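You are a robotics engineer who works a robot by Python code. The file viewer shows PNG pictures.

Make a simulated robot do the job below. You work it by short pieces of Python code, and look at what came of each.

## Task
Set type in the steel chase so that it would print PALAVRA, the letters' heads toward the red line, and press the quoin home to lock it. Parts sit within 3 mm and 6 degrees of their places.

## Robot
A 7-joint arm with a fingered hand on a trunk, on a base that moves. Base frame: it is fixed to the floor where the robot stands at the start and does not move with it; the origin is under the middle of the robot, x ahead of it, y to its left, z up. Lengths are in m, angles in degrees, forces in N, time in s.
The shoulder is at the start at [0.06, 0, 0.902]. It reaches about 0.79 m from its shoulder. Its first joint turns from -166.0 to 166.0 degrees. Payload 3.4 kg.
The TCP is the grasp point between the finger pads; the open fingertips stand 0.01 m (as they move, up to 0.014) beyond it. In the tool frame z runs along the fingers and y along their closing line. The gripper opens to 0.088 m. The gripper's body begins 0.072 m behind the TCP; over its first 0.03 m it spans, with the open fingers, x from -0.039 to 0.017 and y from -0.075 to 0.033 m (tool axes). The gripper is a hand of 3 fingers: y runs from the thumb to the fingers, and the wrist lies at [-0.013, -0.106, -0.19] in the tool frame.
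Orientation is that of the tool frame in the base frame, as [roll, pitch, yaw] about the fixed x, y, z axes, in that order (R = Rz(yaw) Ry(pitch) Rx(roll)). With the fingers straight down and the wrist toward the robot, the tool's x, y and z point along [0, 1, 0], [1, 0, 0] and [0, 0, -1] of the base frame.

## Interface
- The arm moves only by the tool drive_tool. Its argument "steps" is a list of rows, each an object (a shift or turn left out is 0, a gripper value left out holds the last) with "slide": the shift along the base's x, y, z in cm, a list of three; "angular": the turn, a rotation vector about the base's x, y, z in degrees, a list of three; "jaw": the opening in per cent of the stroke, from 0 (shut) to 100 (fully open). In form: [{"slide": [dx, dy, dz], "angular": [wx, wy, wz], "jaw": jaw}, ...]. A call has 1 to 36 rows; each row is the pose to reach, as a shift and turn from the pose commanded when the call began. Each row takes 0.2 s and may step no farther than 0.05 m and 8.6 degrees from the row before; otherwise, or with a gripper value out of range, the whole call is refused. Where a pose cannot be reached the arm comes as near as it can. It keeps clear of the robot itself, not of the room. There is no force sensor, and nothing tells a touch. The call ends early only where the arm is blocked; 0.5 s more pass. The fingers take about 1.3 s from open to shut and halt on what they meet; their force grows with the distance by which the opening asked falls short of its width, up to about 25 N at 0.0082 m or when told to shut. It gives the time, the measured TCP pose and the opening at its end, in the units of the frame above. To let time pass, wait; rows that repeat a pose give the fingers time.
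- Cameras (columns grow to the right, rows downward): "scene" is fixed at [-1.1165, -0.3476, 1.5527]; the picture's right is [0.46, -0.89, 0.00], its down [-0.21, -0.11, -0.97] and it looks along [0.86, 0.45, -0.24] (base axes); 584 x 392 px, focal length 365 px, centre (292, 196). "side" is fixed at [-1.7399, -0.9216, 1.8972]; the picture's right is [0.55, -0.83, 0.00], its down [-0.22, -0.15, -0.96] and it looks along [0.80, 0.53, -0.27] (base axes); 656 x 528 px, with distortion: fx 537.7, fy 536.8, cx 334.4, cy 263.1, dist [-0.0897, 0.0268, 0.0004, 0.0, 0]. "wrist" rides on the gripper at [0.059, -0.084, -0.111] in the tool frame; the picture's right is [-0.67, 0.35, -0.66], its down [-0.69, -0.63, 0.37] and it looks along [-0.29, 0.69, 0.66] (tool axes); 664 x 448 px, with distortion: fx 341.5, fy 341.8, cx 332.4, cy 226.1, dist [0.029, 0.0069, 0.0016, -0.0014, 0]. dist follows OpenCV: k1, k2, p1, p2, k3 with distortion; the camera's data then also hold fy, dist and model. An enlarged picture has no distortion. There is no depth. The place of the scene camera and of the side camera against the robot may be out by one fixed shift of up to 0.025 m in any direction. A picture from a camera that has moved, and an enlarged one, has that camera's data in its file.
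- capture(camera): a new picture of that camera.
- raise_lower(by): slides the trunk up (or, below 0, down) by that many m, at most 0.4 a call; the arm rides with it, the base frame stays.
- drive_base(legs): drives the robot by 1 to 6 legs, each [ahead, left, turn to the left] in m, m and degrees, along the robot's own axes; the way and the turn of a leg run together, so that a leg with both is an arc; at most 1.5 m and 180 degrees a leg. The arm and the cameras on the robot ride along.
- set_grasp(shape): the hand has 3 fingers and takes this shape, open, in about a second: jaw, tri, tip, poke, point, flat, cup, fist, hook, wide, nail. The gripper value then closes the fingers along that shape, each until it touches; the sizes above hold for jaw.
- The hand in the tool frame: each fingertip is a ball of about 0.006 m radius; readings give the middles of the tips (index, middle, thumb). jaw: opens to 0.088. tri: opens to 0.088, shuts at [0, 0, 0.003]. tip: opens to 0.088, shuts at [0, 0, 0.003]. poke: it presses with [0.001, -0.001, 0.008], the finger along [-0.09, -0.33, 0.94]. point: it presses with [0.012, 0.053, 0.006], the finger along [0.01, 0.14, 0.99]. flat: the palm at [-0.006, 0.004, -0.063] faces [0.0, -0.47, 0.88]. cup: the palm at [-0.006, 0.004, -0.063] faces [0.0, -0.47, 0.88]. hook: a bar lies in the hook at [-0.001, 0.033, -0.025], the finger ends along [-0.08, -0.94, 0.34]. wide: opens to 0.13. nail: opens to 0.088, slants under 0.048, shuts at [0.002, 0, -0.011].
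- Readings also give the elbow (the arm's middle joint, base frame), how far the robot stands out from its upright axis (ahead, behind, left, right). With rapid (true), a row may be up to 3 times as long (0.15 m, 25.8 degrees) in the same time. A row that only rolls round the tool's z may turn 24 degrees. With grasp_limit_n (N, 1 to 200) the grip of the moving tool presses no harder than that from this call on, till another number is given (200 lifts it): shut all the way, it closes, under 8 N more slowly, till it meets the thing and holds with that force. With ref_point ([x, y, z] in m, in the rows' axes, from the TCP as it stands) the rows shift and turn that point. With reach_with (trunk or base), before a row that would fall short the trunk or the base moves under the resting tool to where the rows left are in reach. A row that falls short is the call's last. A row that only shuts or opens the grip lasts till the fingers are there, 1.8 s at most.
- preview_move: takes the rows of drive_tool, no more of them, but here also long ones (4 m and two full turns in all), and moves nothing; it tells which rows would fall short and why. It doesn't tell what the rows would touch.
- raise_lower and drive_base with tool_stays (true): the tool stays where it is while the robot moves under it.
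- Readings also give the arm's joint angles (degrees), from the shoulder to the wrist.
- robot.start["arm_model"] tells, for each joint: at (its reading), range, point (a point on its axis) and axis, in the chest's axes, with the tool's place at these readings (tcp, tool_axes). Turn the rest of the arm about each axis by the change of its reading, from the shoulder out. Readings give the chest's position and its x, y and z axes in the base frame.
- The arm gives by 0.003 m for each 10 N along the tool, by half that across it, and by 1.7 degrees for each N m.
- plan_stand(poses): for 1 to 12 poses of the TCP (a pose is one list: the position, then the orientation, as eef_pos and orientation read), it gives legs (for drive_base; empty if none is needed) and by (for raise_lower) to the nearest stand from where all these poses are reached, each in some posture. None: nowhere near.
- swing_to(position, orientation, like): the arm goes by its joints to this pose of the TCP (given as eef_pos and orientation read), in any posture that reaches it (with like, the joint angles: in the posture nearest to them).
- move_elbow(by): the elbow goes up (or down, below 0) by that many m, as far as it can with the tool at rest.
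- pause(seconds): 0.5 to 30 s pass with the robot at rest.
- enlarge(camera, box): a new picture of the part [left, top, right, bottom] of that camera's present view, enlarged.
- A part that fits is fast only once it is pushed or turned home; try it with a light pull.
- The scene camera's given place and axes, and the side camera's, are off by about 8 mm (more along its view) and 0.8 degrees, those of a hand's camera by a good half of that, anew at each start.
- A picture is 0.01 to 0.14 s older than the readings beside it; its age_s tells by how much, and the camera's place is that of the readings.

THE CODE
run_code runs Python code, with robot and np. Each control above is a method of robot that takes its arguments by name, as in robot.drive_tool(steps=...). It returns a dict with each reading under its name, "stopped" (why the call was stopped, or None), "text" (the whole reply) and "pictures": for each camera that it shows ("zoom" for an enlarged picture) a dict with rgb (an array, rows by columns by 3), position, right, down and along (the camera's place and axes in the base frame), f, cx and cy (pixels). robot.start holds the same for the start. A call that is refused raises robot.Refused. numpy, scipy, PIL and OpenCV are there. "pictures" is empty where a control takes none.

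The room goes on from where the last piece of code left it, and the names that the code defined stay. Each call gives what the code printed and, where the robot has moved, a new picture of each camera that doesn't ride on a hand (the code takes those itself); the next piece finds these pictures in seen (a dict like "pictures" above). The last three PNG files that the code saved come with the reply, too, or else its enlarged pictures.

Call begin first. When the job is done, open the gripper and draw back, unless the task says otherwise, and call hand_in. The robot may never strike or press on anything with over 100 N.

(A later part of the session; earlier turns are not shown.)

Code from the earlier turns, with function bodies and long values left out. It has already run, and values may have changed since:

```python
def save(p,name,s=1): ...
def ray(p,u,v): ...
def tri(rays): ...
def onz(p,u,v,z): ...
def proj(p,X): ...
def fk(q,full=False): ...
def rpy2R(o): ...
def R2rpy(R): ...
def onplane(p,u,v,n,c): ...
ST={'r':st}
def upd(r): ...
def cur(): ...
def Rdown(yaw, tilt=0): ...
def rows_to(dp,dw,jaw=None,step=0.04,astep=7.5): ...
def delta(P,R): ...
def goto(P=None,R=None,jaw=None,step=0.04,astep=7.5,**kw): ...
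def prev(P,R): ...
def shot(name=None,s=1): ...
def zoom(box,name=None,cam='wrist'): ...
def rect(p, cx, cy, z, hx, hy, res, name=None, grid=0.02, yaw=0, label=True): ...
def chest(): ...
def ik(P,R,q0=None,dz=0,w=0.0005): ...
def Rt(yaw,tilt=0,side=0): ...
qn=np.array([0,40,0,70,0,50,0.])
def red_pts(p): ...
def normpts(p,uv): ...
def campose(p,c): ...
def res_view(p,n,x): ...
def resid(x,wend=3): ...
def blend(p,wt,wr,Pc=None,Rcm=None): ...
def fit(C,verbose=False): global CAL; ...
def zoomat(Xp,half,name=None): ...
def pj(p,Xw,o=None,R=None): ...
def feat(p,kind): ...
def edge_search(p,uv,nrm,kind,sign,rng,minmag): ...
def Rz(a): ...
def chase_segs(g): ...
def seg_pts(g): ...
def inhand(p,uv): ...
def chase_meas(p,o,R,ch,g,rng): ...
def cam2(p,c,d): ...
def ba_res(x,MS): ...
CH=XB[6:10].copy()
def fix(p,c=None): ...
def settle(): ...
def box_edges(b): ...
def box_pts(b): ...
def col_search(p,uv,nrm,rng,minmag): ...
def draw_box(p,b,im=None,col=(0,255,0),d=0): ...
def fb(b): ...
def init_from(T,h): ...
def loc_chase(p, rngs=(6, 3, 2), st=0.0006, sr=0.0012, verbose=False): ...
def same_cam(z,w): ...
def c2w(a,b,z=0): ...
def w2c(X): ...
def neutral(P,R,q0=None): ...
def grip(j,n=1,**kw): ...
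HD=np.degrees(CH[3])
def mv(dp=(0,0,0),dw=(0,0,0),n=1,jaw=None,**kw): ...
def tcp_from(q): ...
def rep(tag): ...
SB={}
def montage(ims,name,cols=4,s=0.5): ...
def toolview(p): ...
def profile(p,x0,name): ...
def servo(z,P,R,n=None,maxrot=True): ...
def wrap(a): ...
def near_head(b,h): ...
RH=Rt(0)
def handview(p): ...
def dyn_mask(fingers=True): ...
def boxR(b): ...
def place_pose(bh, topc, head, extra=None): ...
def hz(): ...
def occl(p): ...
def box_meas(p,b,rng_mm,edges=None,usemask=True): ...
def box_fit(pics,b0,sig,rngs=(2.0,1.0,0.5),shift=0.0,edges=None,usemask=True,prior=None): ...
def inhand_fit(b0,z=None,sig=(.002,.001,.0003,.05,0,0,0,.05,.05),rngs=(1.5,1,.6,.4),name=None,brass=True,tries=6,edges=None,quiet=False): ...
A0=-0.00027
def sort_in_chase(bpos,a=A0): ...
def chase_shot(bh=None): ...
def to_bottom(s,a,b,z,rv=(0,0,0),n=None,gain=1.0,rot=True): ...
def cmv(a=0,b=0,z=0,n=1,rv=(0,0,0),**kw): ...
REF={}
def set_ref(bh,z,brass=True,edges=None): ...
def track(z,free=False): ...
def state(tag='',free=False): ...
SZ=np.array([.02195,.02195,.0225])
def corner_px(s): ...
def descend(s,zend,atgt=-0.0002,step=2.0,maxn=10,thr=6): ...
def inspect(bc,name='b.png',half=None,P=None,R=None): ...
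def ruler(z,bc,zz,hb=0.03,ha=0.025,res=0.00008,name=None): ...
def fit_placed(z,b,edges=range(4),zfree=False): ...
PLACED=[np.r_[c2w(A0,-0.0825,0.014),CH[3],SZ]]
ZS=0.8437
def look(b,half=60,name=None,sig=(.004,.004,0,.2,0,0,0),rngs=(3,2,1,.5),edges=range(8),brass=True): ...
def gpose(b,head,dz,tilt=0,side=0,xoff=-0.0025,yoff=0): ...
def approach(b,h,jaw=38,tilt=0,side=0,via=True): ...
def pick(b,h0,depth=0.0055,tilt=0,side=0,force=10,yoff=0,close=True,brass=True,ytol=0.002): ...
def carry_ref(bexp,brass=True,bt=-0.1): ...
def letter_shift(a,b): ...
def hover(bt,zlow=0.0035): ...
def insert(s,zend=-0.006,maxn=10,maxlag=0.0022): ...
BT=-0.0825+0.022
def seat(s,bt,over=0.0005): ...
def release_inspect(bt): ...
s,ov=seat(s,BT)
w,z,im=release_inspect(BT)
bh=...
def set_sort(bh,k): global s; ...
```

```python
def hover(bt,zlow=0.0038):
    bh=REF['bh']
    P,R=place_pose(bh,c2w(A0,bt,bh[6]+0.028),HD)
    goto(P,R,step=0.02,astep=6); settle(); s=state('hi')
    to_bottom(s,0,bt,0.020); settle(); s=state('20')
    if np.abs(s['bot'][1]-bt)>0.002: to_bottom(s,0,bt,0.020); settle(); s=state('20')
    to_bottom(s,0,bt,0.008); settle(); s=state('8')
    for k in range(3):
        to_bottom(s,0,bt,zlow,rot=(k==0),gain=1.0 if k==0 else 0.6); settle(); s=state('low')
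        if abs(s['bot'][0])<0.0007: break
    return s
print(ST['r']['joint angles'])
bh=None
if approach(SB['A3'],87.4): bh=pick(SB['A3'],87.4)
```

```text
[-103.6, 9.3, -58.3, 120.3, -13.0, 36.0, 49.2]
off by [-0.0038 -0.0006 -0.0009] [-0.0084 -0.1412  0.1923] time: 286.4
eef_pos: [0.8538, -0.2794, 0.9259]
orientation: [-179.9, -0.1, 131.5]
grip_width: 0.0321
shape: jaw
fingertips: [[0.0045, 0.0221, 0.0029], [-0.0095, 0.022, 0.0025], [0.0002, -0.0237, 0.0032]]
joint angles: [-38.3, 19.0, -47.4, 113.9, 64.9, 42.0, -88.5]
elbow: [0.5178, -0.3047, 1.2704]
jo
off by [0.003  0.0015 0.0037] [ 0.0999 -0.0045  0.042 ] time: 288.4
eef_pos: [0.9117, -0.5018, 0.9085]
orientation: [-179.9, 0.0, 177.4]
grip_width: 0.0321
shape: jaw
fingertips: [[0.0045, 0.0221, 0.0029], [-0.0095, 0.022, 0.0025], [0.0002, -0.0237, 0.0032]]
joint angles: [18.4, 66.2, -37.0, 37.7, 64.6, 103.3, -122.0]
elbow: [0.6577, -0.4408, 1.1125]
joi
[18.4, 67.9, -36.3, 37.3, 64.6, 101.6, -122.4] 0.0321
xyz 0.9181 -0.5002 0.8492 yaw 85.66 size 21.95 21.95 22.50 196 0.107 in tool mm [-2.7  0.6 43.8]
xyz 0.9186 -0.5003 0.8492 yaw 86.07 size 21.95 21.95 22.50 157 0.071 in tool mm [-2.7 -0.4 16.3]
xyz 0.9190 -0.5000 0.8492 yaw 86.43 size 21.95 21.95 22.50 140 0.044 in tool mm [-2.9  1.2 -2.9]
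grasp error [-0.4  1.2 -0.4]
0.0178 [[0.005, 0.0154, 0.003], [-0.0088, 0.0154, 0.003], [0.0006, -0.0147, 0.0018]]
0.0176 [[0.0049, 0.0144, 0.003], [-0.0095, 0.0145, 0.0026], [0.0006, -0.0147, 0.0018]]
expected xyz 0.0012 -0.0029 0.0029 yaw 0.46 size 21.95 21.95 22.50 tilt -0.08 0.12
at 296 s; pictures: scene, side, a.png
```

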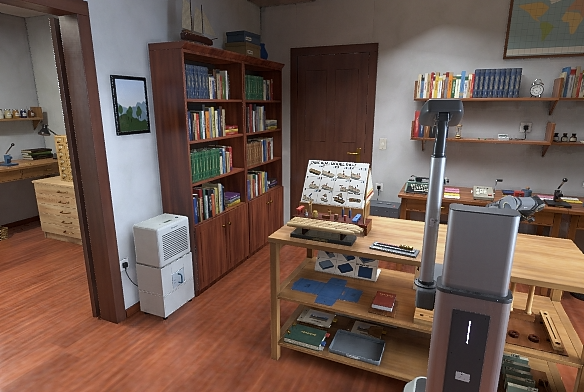

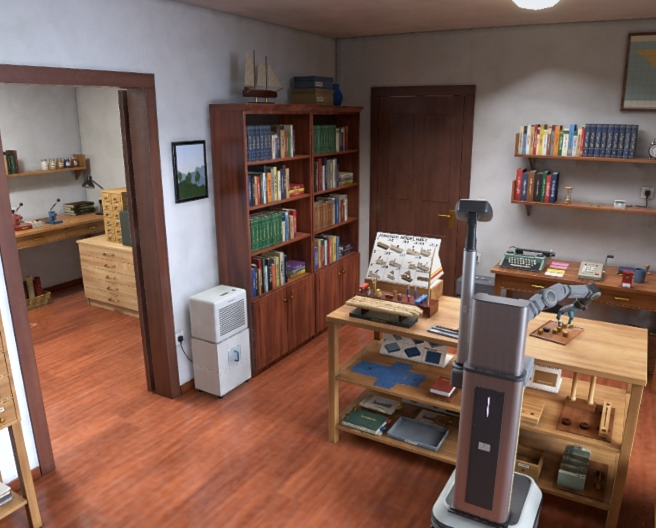

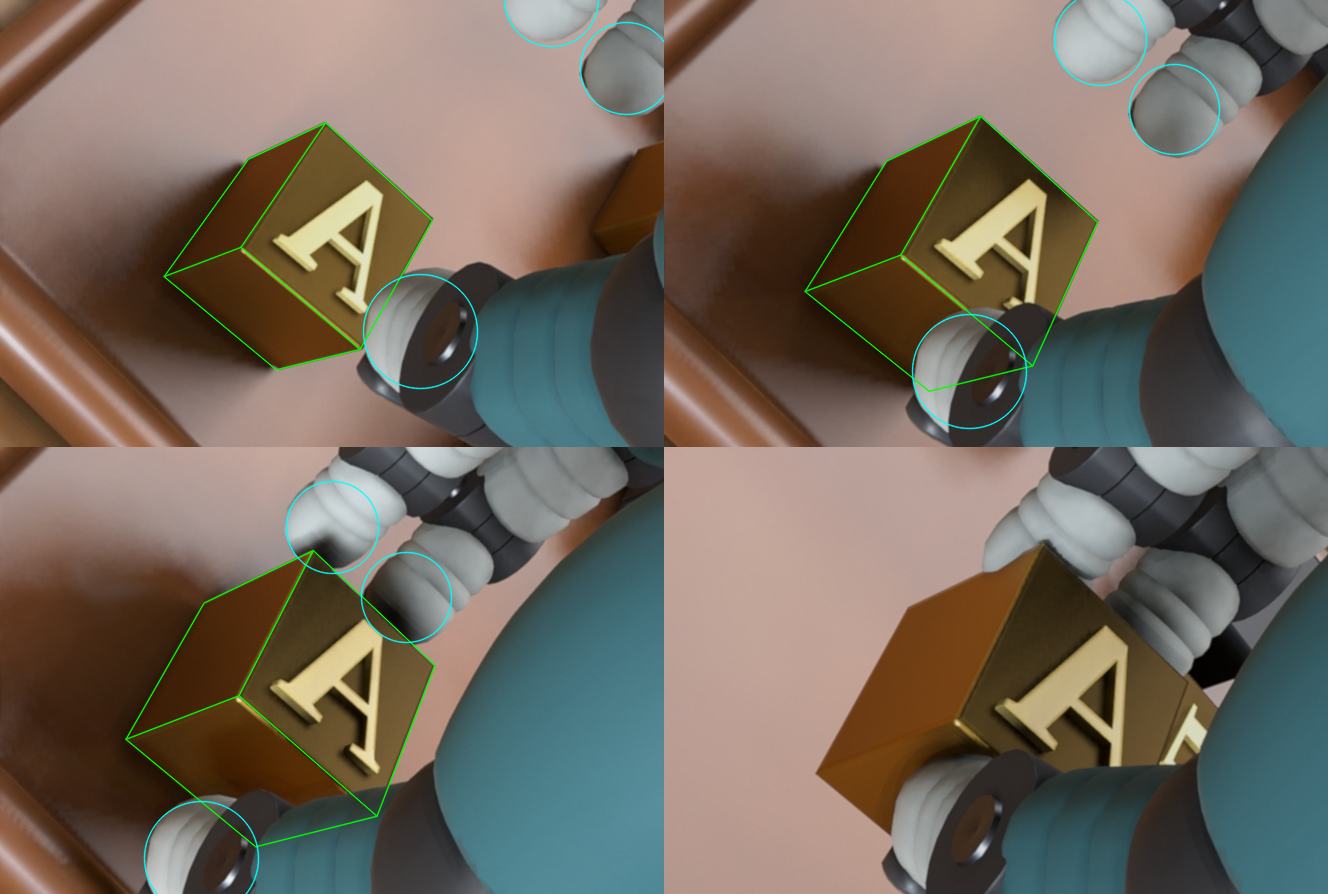

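```python
set_sort(bh,3); print(ST['r']['joint angles'])
```

```text
off by [0.0015 0.0026 0.0003] [ 0.3673  0.1872 -0.1074] time: 298.4
eef_pos: [0.8485, -0.2826, 0.9197]
orientation: [-179.9, 0.4, 131.1]
grip_width: 0.0176
shape: jaw
fingertips: [[0.0049, 0.0144, 0.003], [-0.0095, 0.0145, 0.0026], [0.0006, -0.0147, 0.0018]]
joint angles: [-40.2, 18.6, -49.3, 115.9, 66.5, 41.0, -90.3]
elbow: [0.5125, -0.3023, 1.2688]
joi
off by [ 0.0018 -0.0006 -0.0031] [ 0.1066  0.093  -0.2154] time: 300.8
eef_pos: [0.7803, -0.0517, 0.9066]
orientation: [179.9, 0.1, 86.2]
grip_width: 0.0177
shape: jaw
fingertips: [[0.0049, 0.0144, 0.003], [-0.0095, 0.0145, 0.0026], [0.0017, -0.0155, 0.0022]]
joint angles: [-104.8, 56.0, -79.6, 106.7, 45.0, 36.9, 22.3]
elbow: [0.3812, -0.1406, 1.1714]
joint
[-104.8, 56.0, -79.6, 106.7, 45.0, 36.9, 22.3] 0.0177 [[0.0049, 0.0144, 0.003], [-0.0095, 0.0145, 0.0026], [0.0017, -0.0155, 0.0022]]
in hand: xyz 0.0002 -0.0030 0.0031 yaw -0.07 size 21.95 21.95 22.50 tilt 1.09 0.42 37.4 194 0.049
in hand: xyz 0.0006 -0.0031 0.0030 yaw -0.31 size 21.95 21.95 22.50 tilt 1.27 1.99 37.6 196 0.029
off by [-0.0035 -0.001   0.0008] [0.0312 0.0077 0.2703] time: 303.8
eef_pos: [0.7027, -0.0074, 0.8901]
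orientation: [178.0, 1.3, 86.0]
grip_width: 0.0175
shape: jaw
fingertips: [[0.0049, 0.0144, 0.003], [-0.0095, 0.0145, 0.0026], [0.0017, -0.0155, 0.0022]]
joint angles: [-107.9, 36.7, -57.3, 109.1, -10.9, 34.4, 76.4]
elbow: [0.3843, -0.1891, 1.2286]
join
hi bot [ 2.03 -9.68 26.52] rot [-0.7 -1.1 -0.2] | hand [-0.1 -2.8  3.2] [ 0.5  0.9 -0.3]  | tcp [ 1.5 -6.6 45.8] d [-0.6  0.4 -0.3] 122
20 bot [ -0.54 -10.52  19.19] rot [0.  0.3 0.3] | hand [ 0.2 -2.9  3. ] [ 0.6  1.4 -0.3]  | tcp [-0.9 -7.6 38.6] d [ 0.   0.  -1.2] 126
8 bot [  0.53 -11.37   7.66] rot [-0.   0.9  0.3] | hand [ 0.3 -3.2  3.1] [0.6 2.  0.2]  | tcp [ 0.4 -8.2 27.1] d [-0.1  0.5  0.1] 121
low bot [ -0.71 -11.92   4.53] rot [0.1 0.5 0.4] | hand [ 0.3 -3.2  3.1] [0.5 2.2 0.3]  | tcp [-0.9 -8.8 23.9] d [-0.2  0.5  0. ] 118
low bot [  0.04 -11.4    3.77] rot [0.1 0.6 0.4] | hand [ 0.3 -3.2  3.1] [0.5 2.2 0.3]  | tcp [-0.2 -8.3 23.1] d [-0.9  0.1 -0.3] 118
dn bot [ -0.31 -11.11   1.4 ] rot [ 0.2  0.5 -0.3] | hand [ 0.2 -3.   3. ] [ 0.6  2.2 -0.4]  | tcp [-0.5 -8.2 20.8] d [-0.2 -0.1 -0.5] 117
dn bot [ -0.49 -11.07  -0.34] rot [ 0.2  0.5 -0.4] | hand [ 0.1 -2.9  3.1] [ 0.7  2.2 -0.5]  | tcp [-0.6 -8.3 19. ] d [-1.4  0.  -0.2] 117
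dn bot [ -0.21 -10.62  -2.06] rot [ 0.2  0.7 -0.4] | hand [-0.  -3.   3.1] [ 0.6  2.4 -0.5]  | tcp [-0.1 -7.8 17.3] d [ 0.4 -0.2 -0.8] 115
dn bot [ -0.33 -10.68  -3.81] rot [ 0.3  0.6 -0.3] | hand [-0.1 -2.9  3.2] [ 0.7  2.3 -0.4]  | tcp [-0.2 -7.9 15.5] d [ 1.   0.5 -0.6] 115
dn bot [ -0.62 -10.73  -6.46] rot [0.6 0.4 0.1] | hand [-0.2 -3.1  3.3] [ 1.   2.1 -0. ]  | tcp [-0.4 -7.9 12.7] d [-0.1 -0.3 -0.3] 114
inserted True
sl bot [ -0.62 -13.41  -7.03] rot [ 0.4  0.4 -0.1] | hand [-0.4 -2.8  3.2] [ 0.8  2.1 -0.2]  | tcp [ -0.3 -10.7  12.2] d [ 0.6  0.4 -0.5] 116
sl bot [ -0.64 -15.82  -6.62] rot [ 0.5  0.9 -0.4] | hand [-0.6 -1.8  3.1] [ 0.9  2.6 -0.4]  | tcp [  0.2 -14.2  12.8] d [-0.2 -0.4 -0.5] 115
seat bot [ -0.35 -16.19  -8.28] rot [ 0.6  0.7 -0.4] | hand [-0.4 -2.1  3.1] [ 1.   2.4 -0.5]  | tcp [  0.2 -14.4  11.1] d [-0.2 -0.5 -0.6] 114
0.0371 [0.6995, -0.0171, 0.8545]
placed: a,b,z [ -0.13 -38.53  14.  ] yaw 0.06 96 0.087
placed: a,b,z [  0.44 -16.3   14.  ] yaw 0.01 128 0.106
[-99.1, 13.9, -52.7, 115.8, -9.5, 36.8, 48.6]
at 323 s; pictures: scene, side, b.png, a.png
```

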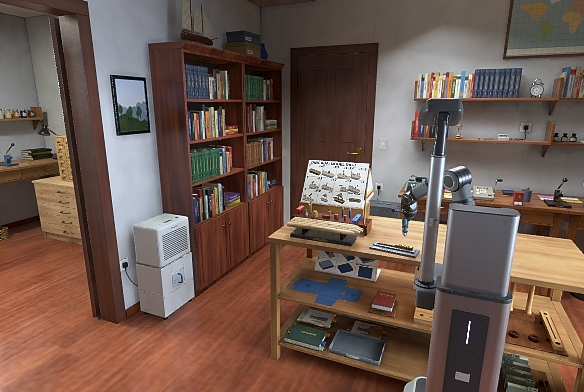

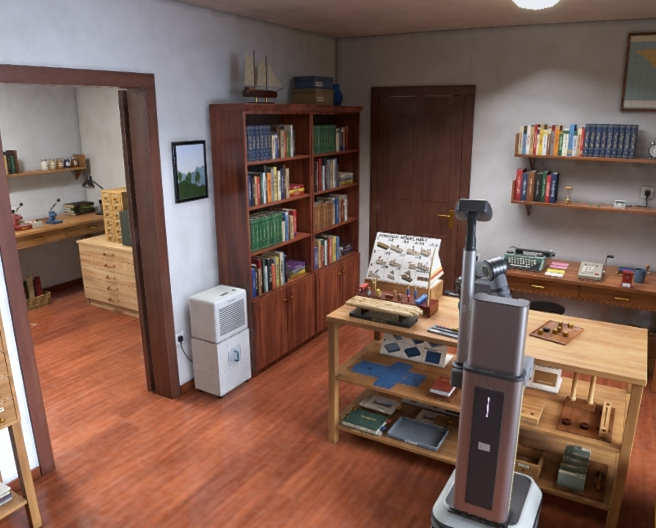

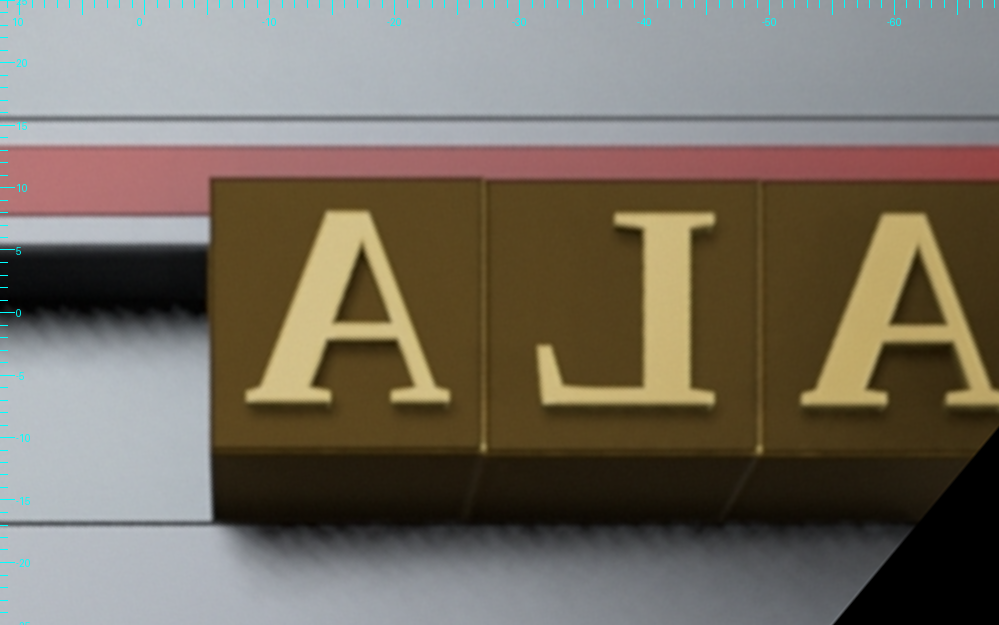

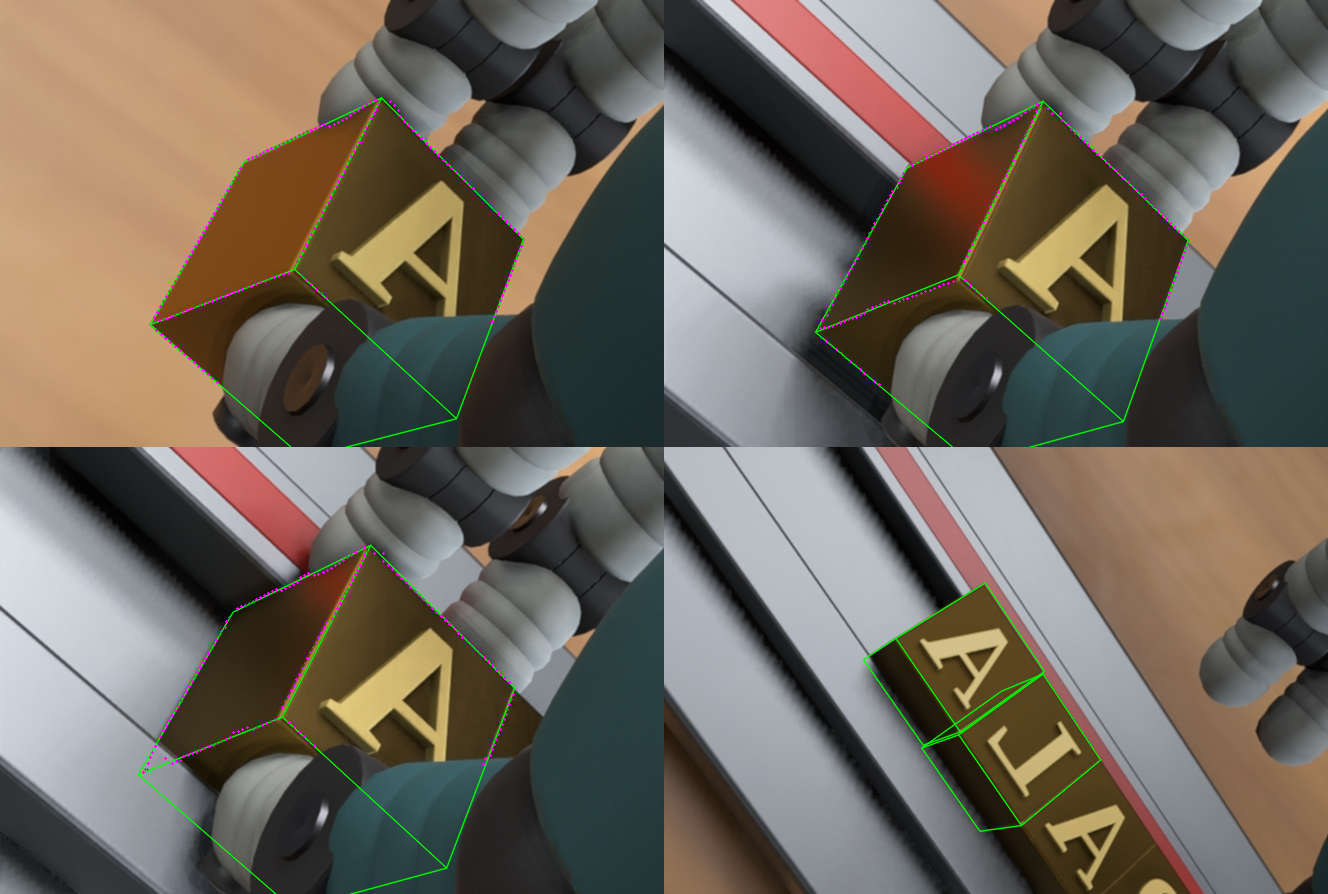

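```python
for nm,h,combos in (('V',-53,[(0,-15),(0,15),(0,-20),(0,-25),(5,-20),(8,-20),(0,-30)]),('R',12.5,[(0,0),(5,0),(8,0),(10,0),(12,0),(8,10),(5,15),(8,15)])):
    for t,sd in combos:
        P,R=gpose(SB[nm],h,-0.0055,t,sd); P2,_=gpose(SB[nm],h,0.04,t,sd)
        a=ik(P,R,qn); b_=ik(P2,R,qn); print(nm,t,sd,R[:,2].round(2),a[0],a[1],'| up',b_[0][3],b_[1])
```

```text
V 0 -15 [-0.21 -0.16 -0.97] [  4.8  83.9 -21.6  13.8 -17.8  58.3  53.4] 39.98 | up 13.8 39.96
V 0 15 [ 0.21  0.16 -0.97] [ 12.1  83.3 -10.1  13.8 -10.1  46.5  56.5] 4.96 | up 13.8 5.51
V 0 -20 [-0.27 -0.21 -0.94] [  3.1  84.7 -29.   13.8 -12.9  59.7  51.5] 45.55 | up 13.8 45.4
V 0 -25 [-0.34 -0.25 -0.91] [  3.   84.6 -22.1  13.8 -23.   61.5  51.1] 51.02 | up 13.8 50.71
V 5 -20 [-0.22 -0.27 -0.94] [  2.7  85.2 -23.7  13.8 -23.3  59.2  56.2] 41.25 | up 13.8 40.8
V 8 -20 [-0.19 -0.31 -0.93] [  2.8  85.5 -18.3  13.8 -32.   59.1  59.3] 38.86 | up 13.8 38.21
V 0 -30 [-0.4  -0.3  -0.87] [  2.8  84.9 -17.6  13.8 -30.7  63.3  50.3] 56.36 | up 13.8 55.88
R 0 0 [ 0.  0. -1.] [ 17.7  82.7  12.8  13.8   5.3  47.9 -30.8] 10.03 | up 13.8 10.77
R 5 0 [ 0.09  0.02 -1.  ] [ 18.7  83.4  14.4  13.8   7.8  45.4 -34.1] 2.48 | up 13.8 3.1
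R 8 0 [ 0.14  0.03 -0.99] [ 21.4  77.2  16.6  26.8   9.9  37.4 -37.9] 0.0 | up 25.1 0.0
R 10 0 [ 0.17  0.04 -0.98] [ 23.9  74.2  20.2  34.2   9.2  32.1 -40.1] 0.0 | up 33.6 0.0
R 12 0 [ 0.2   0.05 -0.98] [ 26.4  72.5  24.   39.3   8.1  27.8 -42.1] 0.0 | up 39.2 0.0
R 8 10 [ 0.1   0.2  -0.98] [ 22.3  84.7  17.8  13.8  18.1  47.2 -40.1] 6.43 | up 13.8 6.47
R 5 15 [ 0.03  0.27 -0.96] [ 22.6  84.6  14.   13.8  24.   50.  -38.8] 14.45 | up 13.8 14.38
R 8 15 [ 0.08  0.28 -0.96] [ 23.1  85.1  14.3  13.8  26.8  49.  -41.9] 10.77 | up 13.8 10.54
at 323 s; pictures: none, as the robot has not moved
```

```python
for t,sd in [(0,20),(0,22),(3,20),(3,22),(0,25)]:
    P,R=gpose(SB['V'],-53,-0.007,t,sd); print(t,sd,ik(P,R,qn)[:3])
goto([0.85,-0.25,0.96],Rt(-20),jaw=38)
neutral([1.0,-0.44,0.96],Rt(-53,2,22))
ok=approach(SB['V'],-53,tilt=2,side=22,via=False)
if ok:
    b,z=look(SB['V'],half=90,name='a.png'); print(prev(*gpose(b,near_head(b,-53),-0.007,2,22)))
    rect(z,b[0],b[1],0.833,0.04,0.05,0.00012,'b.png',grid=0.01)
```

```text
0 20 (array([ 11.2,  79.3, -15.5,  22.7,  -0.2,  39.6,  54.9]), np.float64(0.0), np.float64(0.0))
0 22 (array([ 10.2,  75.8, -17.2,  30.1,   3.7,  34.5,  53.6]), np.float64(0.0), np.float64(0.0))
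3 20 (array([  7.3,  74.8, -21.5,  33.3,   2.7,  32.2,  55.9]), np.float64(0.0), np.float64(0.0))
3 22 (array([  6.8,  73. , -22.2,  37.6,   5.9,  28.6,  54.3]), np.float64(0.0), np.float64(0.0))
0 25 (array([  9.6,  72.8, -18. ,  37. ,   8.4,  28.9,  51.2]), np.float64(0.0), np.float64(0.0))
off by [ 0.0033  0.0012 -0.0011] [-0.385  -0.1783  0.2992] time: 326.1
eef_pos: [0.8467, -0.2512, 0.9611]
orientation: [-179.7, -0.3, 69.7]
grip_width: 0.034
shape: jaw
fingertips: [[0.0045, 0.022, 0.0032], [-0.0096, 0.022, 0.0021], [0.0001, -0.0243, 0.0015]]
joint angles: [-78.1, 15.7, -66.0, 114.6, -16.7, 31.0, 53.1]
elbow: [0.4635, -0.2794, 1.2802]
joint
swing [-18.3  34.1 -37.2  88.7   7.5  21.5  51.7] 0.0 0.0 -> [-18.8, 34.6, -38.0, 88.3, 8.4, 21.8, 51.1] [0.5866, -0.3112, 1.2313]
off by [ 0.0029 -0.0032  0.0026] [ 0.2189 -0.0655  0.287 ] time: 329.7
eef_pos: [1.1066, -0.4977, 0.9103]
orientation: [177.7, -21.8, 37.7]
grip_width: 0.0341
shape: jaw
fingertips: [[0.0045, 0.022, 0.0032], [-0.0096, 0.022, 0.0021], [0.0001, -0.0243, 0.0015]]
joint angles: [4.7, 67.2, -28.6, 37.0, 15.0, 36.7, 48.8]
elbow: [0.6714, -0.3766, 1.1048]
joints a
off by [-0.0013  0.0016 -0.0026] [-0.4426  0.1793 -0.3634] time: 330.5
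eef_pos: [1.1108, -0.5025, 0.8955]
orientation: [178.1, -22.4, 38.2]
grip_width: 0.0341
shape: jaw
fingertips: [[0.0045, 0.022, 0.0032], [-0.0096, 0.022, 0.0021], [0.0001, -0.0243, 0.0015]]
joint angles: [6.5, 70.1, -27.3, 34.2, 15.7, 36.0, 47.9]
elbow: [0.6758, -0.3835, 1.0939]
joints a
[6.5, 70.1, -27.3, 34.2, 15.7, 36.0, 47.9] 0.0341
xyz 1.1094 -0.5023 0.8492 yaw -53.89 size 21.95 21.95 22.50 120 0.029 in tool mm [-18.4  -2.1  42. ]
every row is in reach
fingertips at the last pose, as now bent (base frame): [[1.128, -0.517, 0.846], [1.118, -0.525, 0.841], [1.097, -0.483, 0.843]]
at 331 s; pictures: scene, side, a.png, b.png
```

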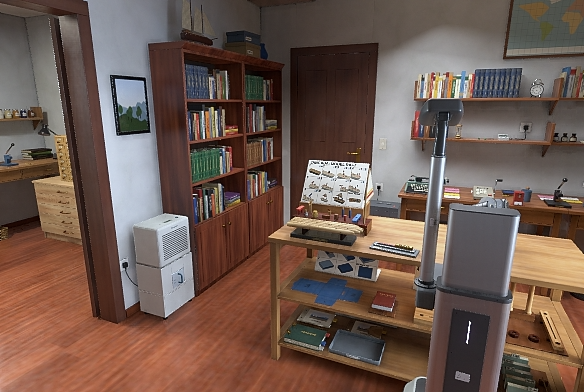

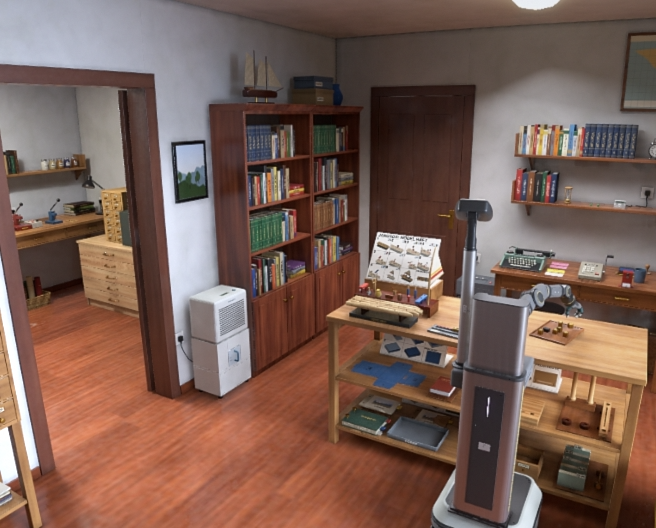

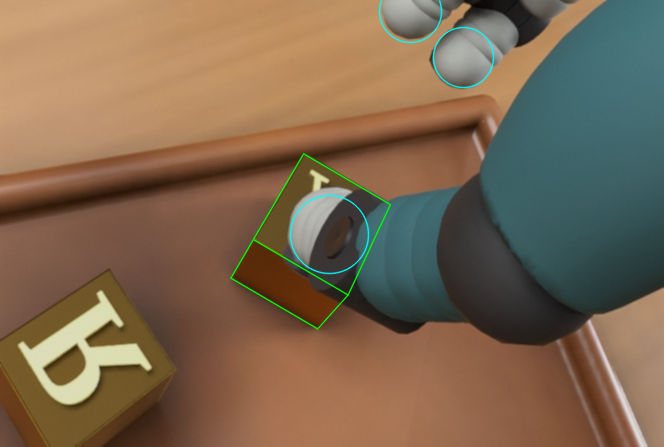

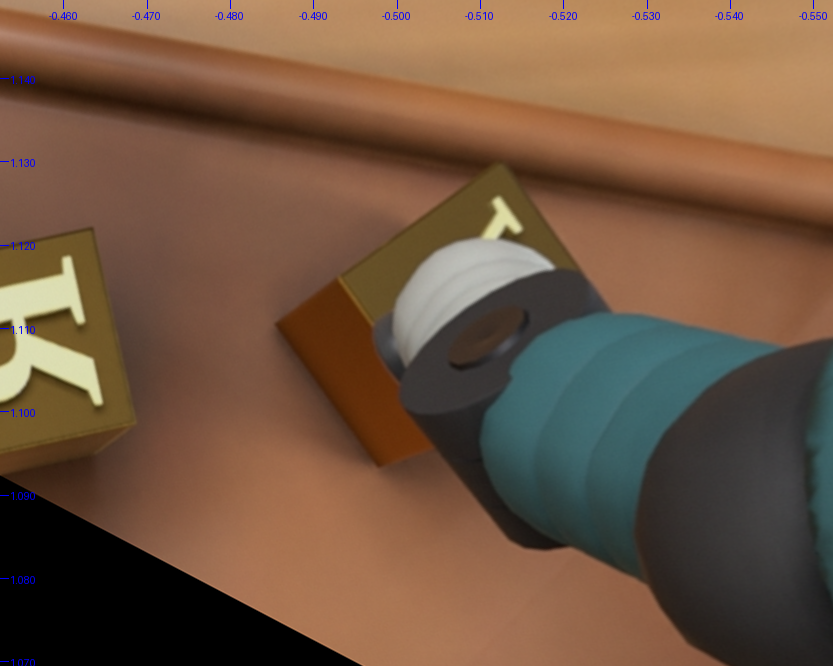

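```python
bh=pick(b,-53,depth=0.0085,tilt=2,side=22)
```

```text
xyz 1.1094 -0.5024 0.8492 yaw -53.96 size 21.95 21.95 22.50 122 0.044 in tool mm [-18.4  -2.   42. ]
xyz 1.1080 -0.5019 0.8492 yaw -53.15 size 21.95 21.95 22.50 57 0.056 in tool mm [-5.7 -1.3 14.5]
xyz 1.1084 -0.5013 0.8492 yaw -54.43 size 21.95 21.95 22.50 74 0.022 in tool mm [-0.8 -0.  -3.8]
xyz 1.1091 -0.5019 0.8492 yaw -54.39 size 21.95 21.95 22.50 71 0.026 in tool mm [ 0.1  0.6 -4.6]
grasp error [-0.6  0.4  0.3]
0.0168 [[0.0044, 0.0132, 0.0029], [-0.0103, 0.0135, 0.0025], [0.0004, -0.0177, 0.0022]]
0.0166 [[0.0044, 0.0132, 0.0029], [-0.0101, 0.0124, 0.0036], [0.0003, -0.0165, 0.0024]]
expected xyz 0.0006 0.0001 0.0046 yaw -1.03 size 21.95 21.95 22.50 tilt -21.92 1.74
at 339 s; pictures: scene, side, a.png
```

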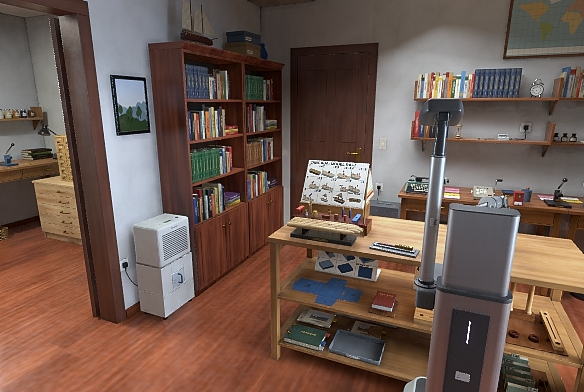

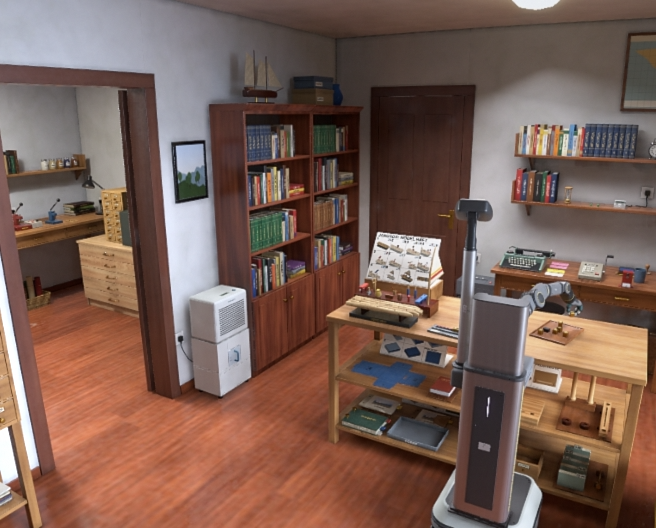

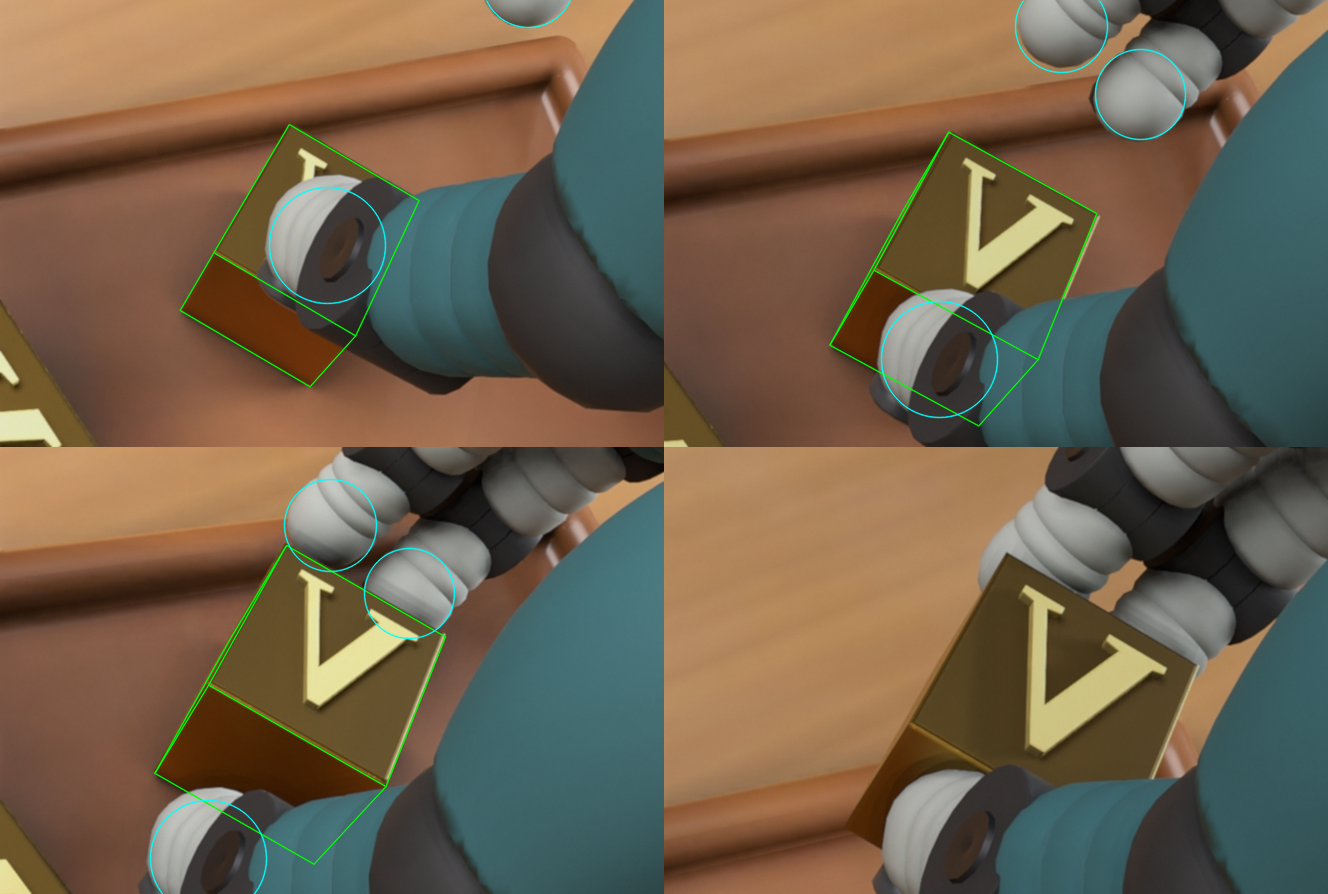

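```python
def stage(bh,head,xy=(0.88,-0.22),truehead=None):
    b0=bh.copy(); b0[0]=-0.001
    P,R=place_pose(bh,[*xy,ZS+0.07],head)
    t=prev(P,R)
    if not t.startswith('every'): print(t); return None
    r=goto(P,R,step=0.03,astep=6); settle(); print(r['joint angles'],r['grip_width'])
    b1,z=inhand_fit(b0,sig=(.002,.002,.0005,.04,0,0,0,.04,.04),rngs=(2.5,1.5,1,.5)); ov=[z['ov']]
    P,R=place_pose(b1,[*xy,ZS+0.008],head); goto(P,R,step=0.015); settle()
    for k in range(4):
        z=hz(); p,Rc=tcp_from(z); top=p+Rc@RH.T@b1[:3]; print('top z',top[2].round(4))
        if top[2]<ZS+0.0008: break
        mv([0,0,-(top[2]-ZS)],n=2); settle()
    ov.append(z['rgb'])
    r=grip(42); mv([0,0,0.04],n=4); settle()
    b=np.r_[top[:2],ZS,np.radians(head if truehead is None else truehead),SZ]
    b,z=look(b); ov.append(z['ov']); montage(ov,'b.png',2,1)
    return b
b=stage(bh,-50)
if b is not None and approach(b,-50,via=False): bh=pick(b,-50)
```

```text
[-81.0, 40.4, -68.4, 114.9, 6.2, 19.2, 83.4] 0.0166
in hand: xyz -0.0016 0.0004 0.0045 yaw -0.87 size 21.95 21.95 22.50 tilt -21.48 1.70 15.6 70 0.014
top z 0.8492
top z 0.8446
top z 0.8452
top z 0.8437
xyz 0.8803 -0.2210 0.8437 yaw -50.32 size 21.95 21.95 22.50 49 0.043 in tool mm [-15.1  -2.1  33.3]
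[-66.8, 48.0, -57.9, 93.9, 4.9, 46.1, 74.4] 0.0347
xyz 0.8811 -0.2204 0.8437 yaw -49.91 size 21.95 21.95 22.50 202 0.085 in tool mm [-3.2  1.3 42.8]
xyz 0.8807 -0.2207 0.8437 yaw -51.09 size 21.95 21.95 22.50 158 0.079 in tool mm [-2.2 -0.4 16.1]
xyz 0.8811 -0.2216 0.8437 yaw -50.41 size 21.95 21.95 22.50 157 0.09 in tool mm [-1.5 -0.6 -3.1]
grasp error [ 1.  -0.6 -0.6]
0.0191 [[0.0053, 0.0133, 0.0033], [-0.0093, 0.0154, 0.0032], [-0.0002, -0.0157, 0.002]]
0.0187 [[0.0049, 0.0141, 0.0028], [-0.0093, 0.0154, 0.0032], [-0.0002, -0.0157, 0.002]]
expected xyz -0.0006 -0.0015 0.0031 yaw 0.38 size 21.95 21.95 22.50 tilt -0.09 -0.19
at 362 s; pictures: scene, side, b.png, a.png
```

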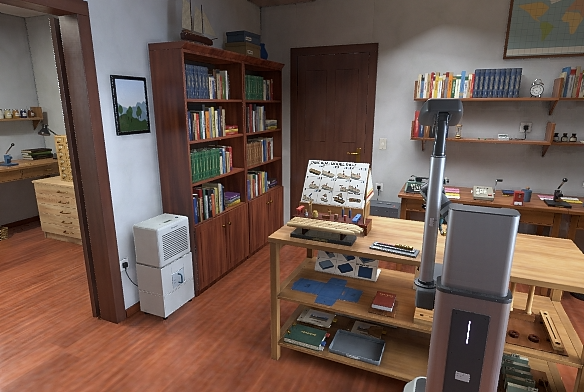

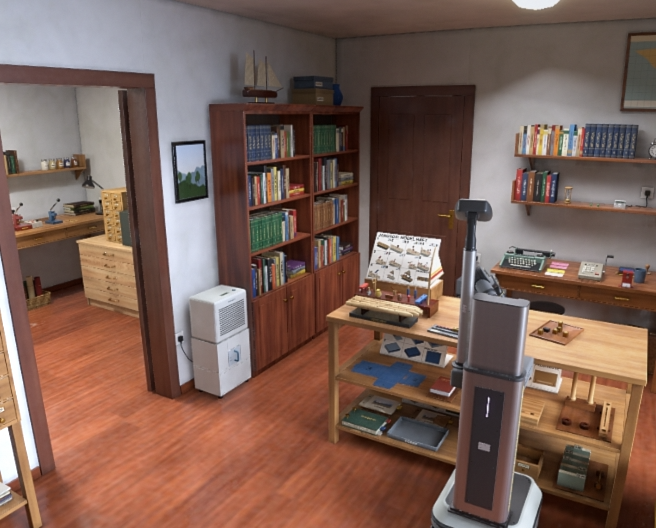

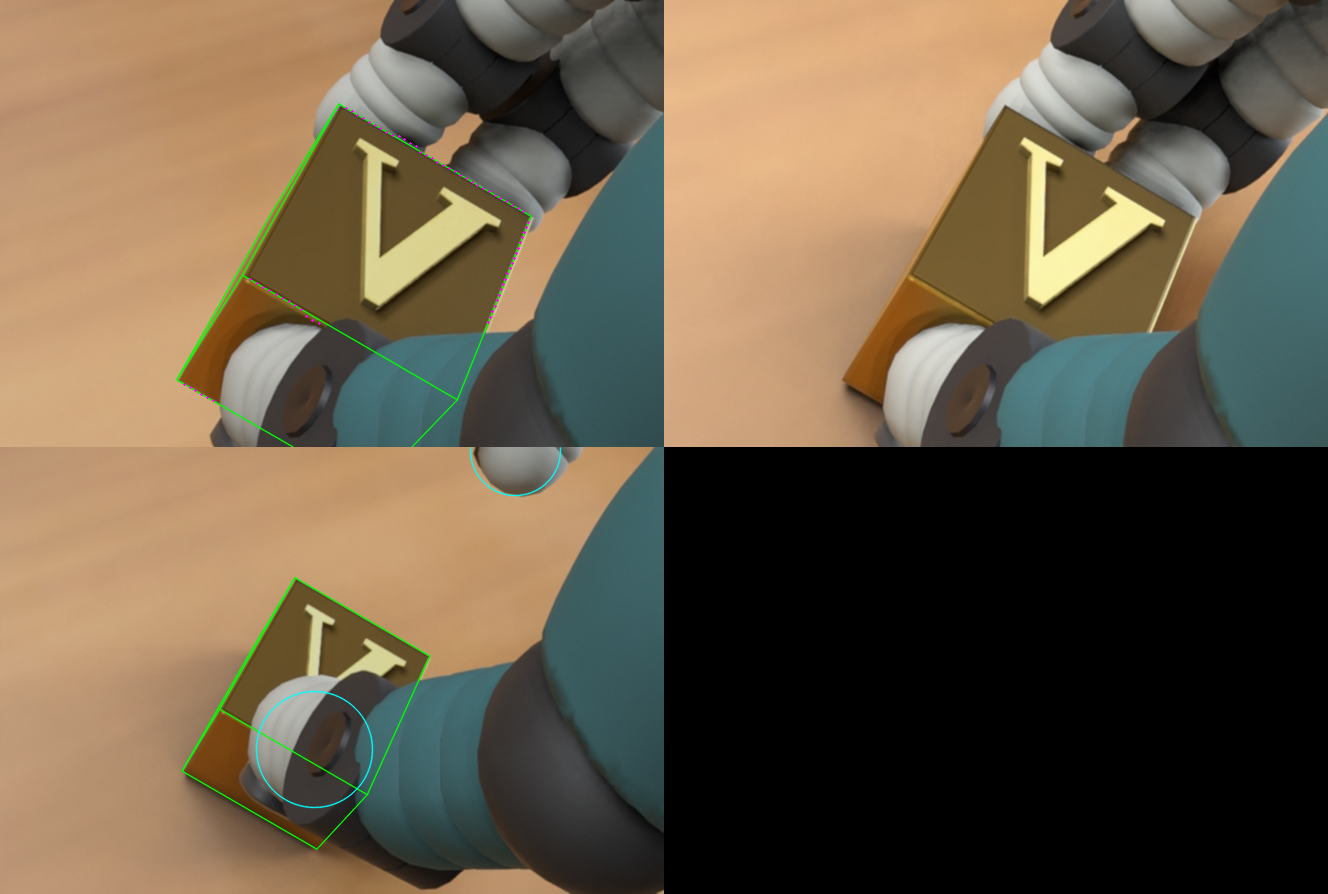

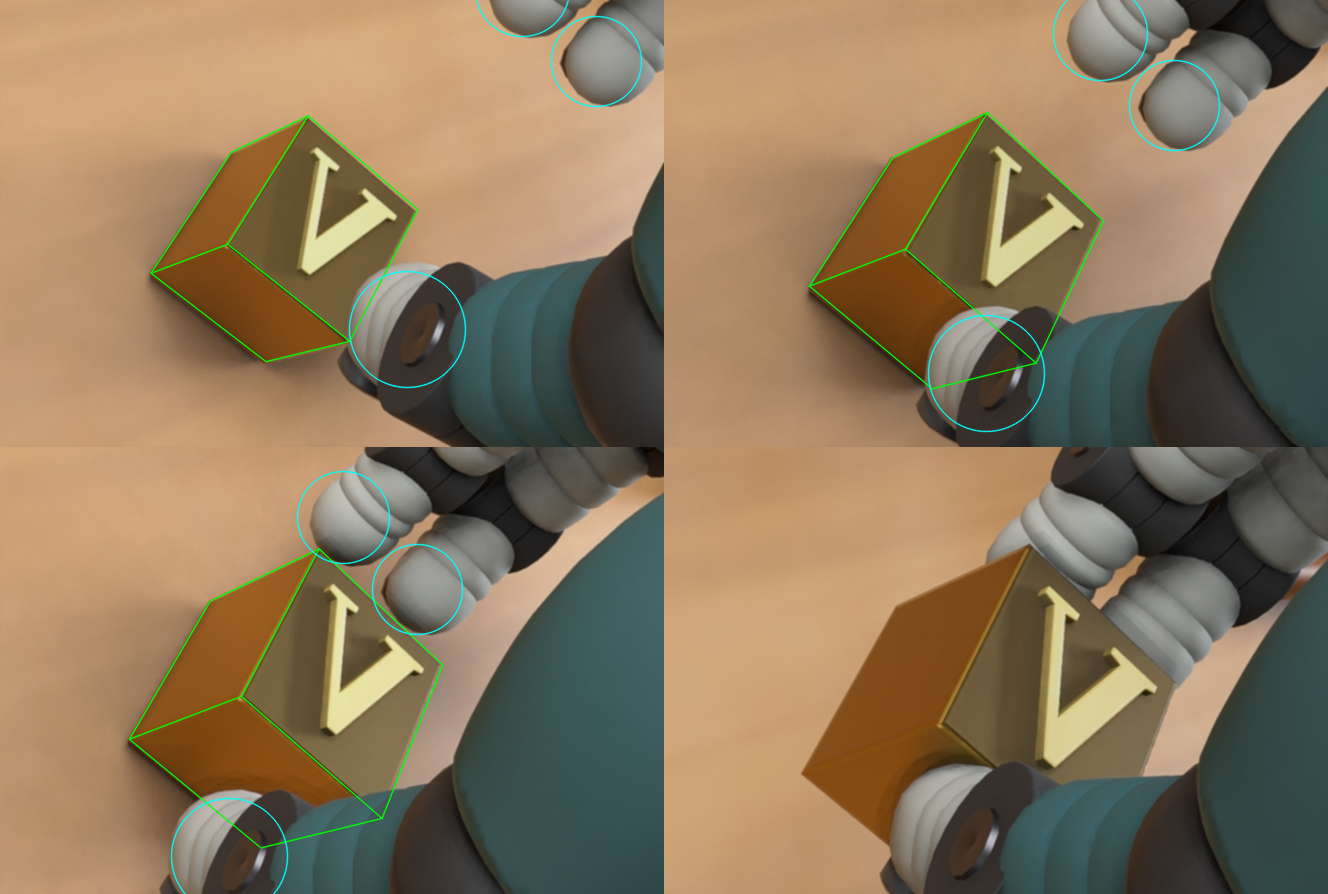

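```python
set_sort(bh,4); print(ST['r']['joint angles'])
```

```text
off by [-0.0002 -0.0028 -0.0036] [ 0.0926 -0.1069  0.1848] time: 365.2
eef_pos: [0.7838, -0.0276, 0.9071]
orientation: [-179.9, 0.1, 85.8]
grip_width: 0.0173
shape: jaw
fingertips: [[0.0043, 0.0132, 0.0035], [-0.0099, 0.0139, 0.003], [-0.0002, -0.0157, 0.002]]
joint angles: [-88.6, 35.4, -51.3, 101.0, -5.8, 33.0, 60.7]
elbow: [0.4388, -0.1879, 1.2315]
joint
[-88.6, 35.4, -51.3, 101.0, -5.8, 33.0, 60.7] 0.0173 [[0.0043, 0.0132, 0.0035], [-0.0099, 0.0139, 0.003], [-0.0002, -0.0157, 0.002]]
in hand: xyz -0.0003 -0.0016 0.0029 yaw 1.13 size 21.95 21.95 22.50 tilt -0.70 2.20 38.7 202 0.025
in hand: xyz -0.0002 -0.0016 0.0028 yaw 1.14 size 21.95 21.95 22.50 tilt -0.69 2.21 38.7 202 0.026
hi bot [-0.88  9.71 26.  ] rot [-0.6 -0.7 -0.7] | hand [-0.5 -1.1  2.7] [-1.3  1.6  0.2]  | tcp [-0.8 11.1 45.9] d [ 0.   0.3 -0. ] 115
20 bot [ 0.31 10.54 19.98] rot [ 0.1 -0.2 -0.1] | hand [-0.4 -1.2  2.6] [-1.3  1.6  0.3]  | tcp [ 0.4 11.7 39.9] d [-0.9 -0.5 -0.4] 110
8 bot [ 0.11 10.18  7.99] rot [-0.1  0.1 -0.1] | hand [-0.4 -1.1  2.6] [-1.2  1.6  0.3]  | tcp [ 0.4 11.4 27.9] d [ 0.2  0.2 -0.3] 108
low bot [ 0.71 10.65  3.27] rot [-0.2  0.3 -0.2] | hand [-0.5 -1.1  2.7] [-1.4  1.7  0.2]  | tcp [ 1.1 11.9 23.1] d [-0.5  0.  -0.8] 105
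low bot [-0.45  9.75  3.57] rot [-0.4  0.5  0.7] | hand [-0.6 -1.4  2.9] [-1.6  1.9  1.1]  | tcp [ 0.1 11.3 23.3] d [0.6 0.9 0.1] 104
dn bot [-0.6   9.77  1.62] rot [-0.3 -0.1  0.1] | hand [-0.7 -1.4  2.7] [-1.4  1.4  0.6]  | tcp [-0.1 11.4 21.4] d [-0.3  0.4 -0.7] 103
dn bot [-0.97  9.83 -0.11] rot [-0.4 -0.1 -0.4] | hand [-1.  -1.3  2.9] [-1.5  1.4  0. ]  | tcp [-0.2 11.3 19.6] d [0.3 0.1 0.4] 104
dn bot [-0.46  9.58 -1.66] rot [ 0.   0.3 -0.2] | hand [-1.1 -1.3  2.9] [-1.2  1.7  0.2]  | tcp [ 0.6 11.  18. ] d [ 0.7 -0.3 -0.5] 103
dn bot [-0.7   9.4  -3.85] rot [-0.4  0.2  0.4] | hand [-1.1 -1.2  2.9] [-1.5  1.7  0.3]  | tcp [ 0.3 10.8 15.8] d [-0.2  0.6  0.2] 105
dn bot [-0.32  9.54 -4.76] rot [-0.2  0.9  0. ] | hand [-1.  -1.3  2.8] [-1.4  2.3 -0. ]  | tcp [ 0.9 10.9 15. ] d [ 0.1  0.5 -0.7] 101
dn bot [-0.64  9.49 -7.27] rot [-0.3  0.6  0.5] | hand [-1.2 -1.2  3. ] [-1.4  2.   0.4]  | tcp [ 0.5 10.9 12.3] d [-0.  -0.   0.2] 101
inserted True
sl bot [-0.64  7.89 -6.81] rot [1.9 1.3 0.5] | hand [-1.2 -1.4  2.9] [0.7 2.7 0.4]  | tcp [ 0.8  8.6 12.8] d [-0.2  0.2  0.5] 105
sl bot [-0.64  6.8  -7.09] rot [1.9 1.3 0.2] | hand [-1.2 -1.2  2.8] [0.7 2.8 0.2]  | tcp [ 0.8  7.3 12.6] d [ 0.2 -0.  -0.6] 103
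sl bot [-0.64  6.63 -6.87] rot [ 1.8  1.4 -0. ] | hand [-1.2 -0.8  2.8] [ 0.6  2.8 -0.2]  | tcp [ 1.   6.8 12.9] d [ 0.2  0.4 -0.7] 103
sl bot [-0.6  6.6 -6.9] rot [1.8 1.4 0. ] | hand [-1.2 -0.8  2.8] [ 0.6  2.8 -0.1]  | tcp [ 1.   6.8 12.9] d [ 0.4  0.8 -0.5] 103
sl bot [-0.59  6.6  -6.92] rot [1.8 1.4 0. ] | hand [-1.2 -0.8  2.8] [ 0.6  2.8 -0.1]  | tcp [ 1.   6.8 12.8] d [ 0.4  0.8 -0.5] 103
seat bot [-0.39  5.74 -7.99] rot [-0.   0.9  0.2] | hand [-0.9 -0.5  2.8] [-1.3  2.4  0.1]  | tcp [ 0.6  6.3 11.8] d [ 0.6  0.7 -0.1] 103
0.0349 [0.7017, 0.0028, 0.8546]
placed: a,b,z [  0.   -16.59  14.  ] yaw 0.07 96 0.081
placed: a,b,z [ 0.47  5.65 14.  ] yaw 0.11 128 0.109
[-95.1, 18.2, -48.3, 110.4, -5.5, 39.0, 47.4]
at 391 s; pictures: scene, side, b.png, a.png
```

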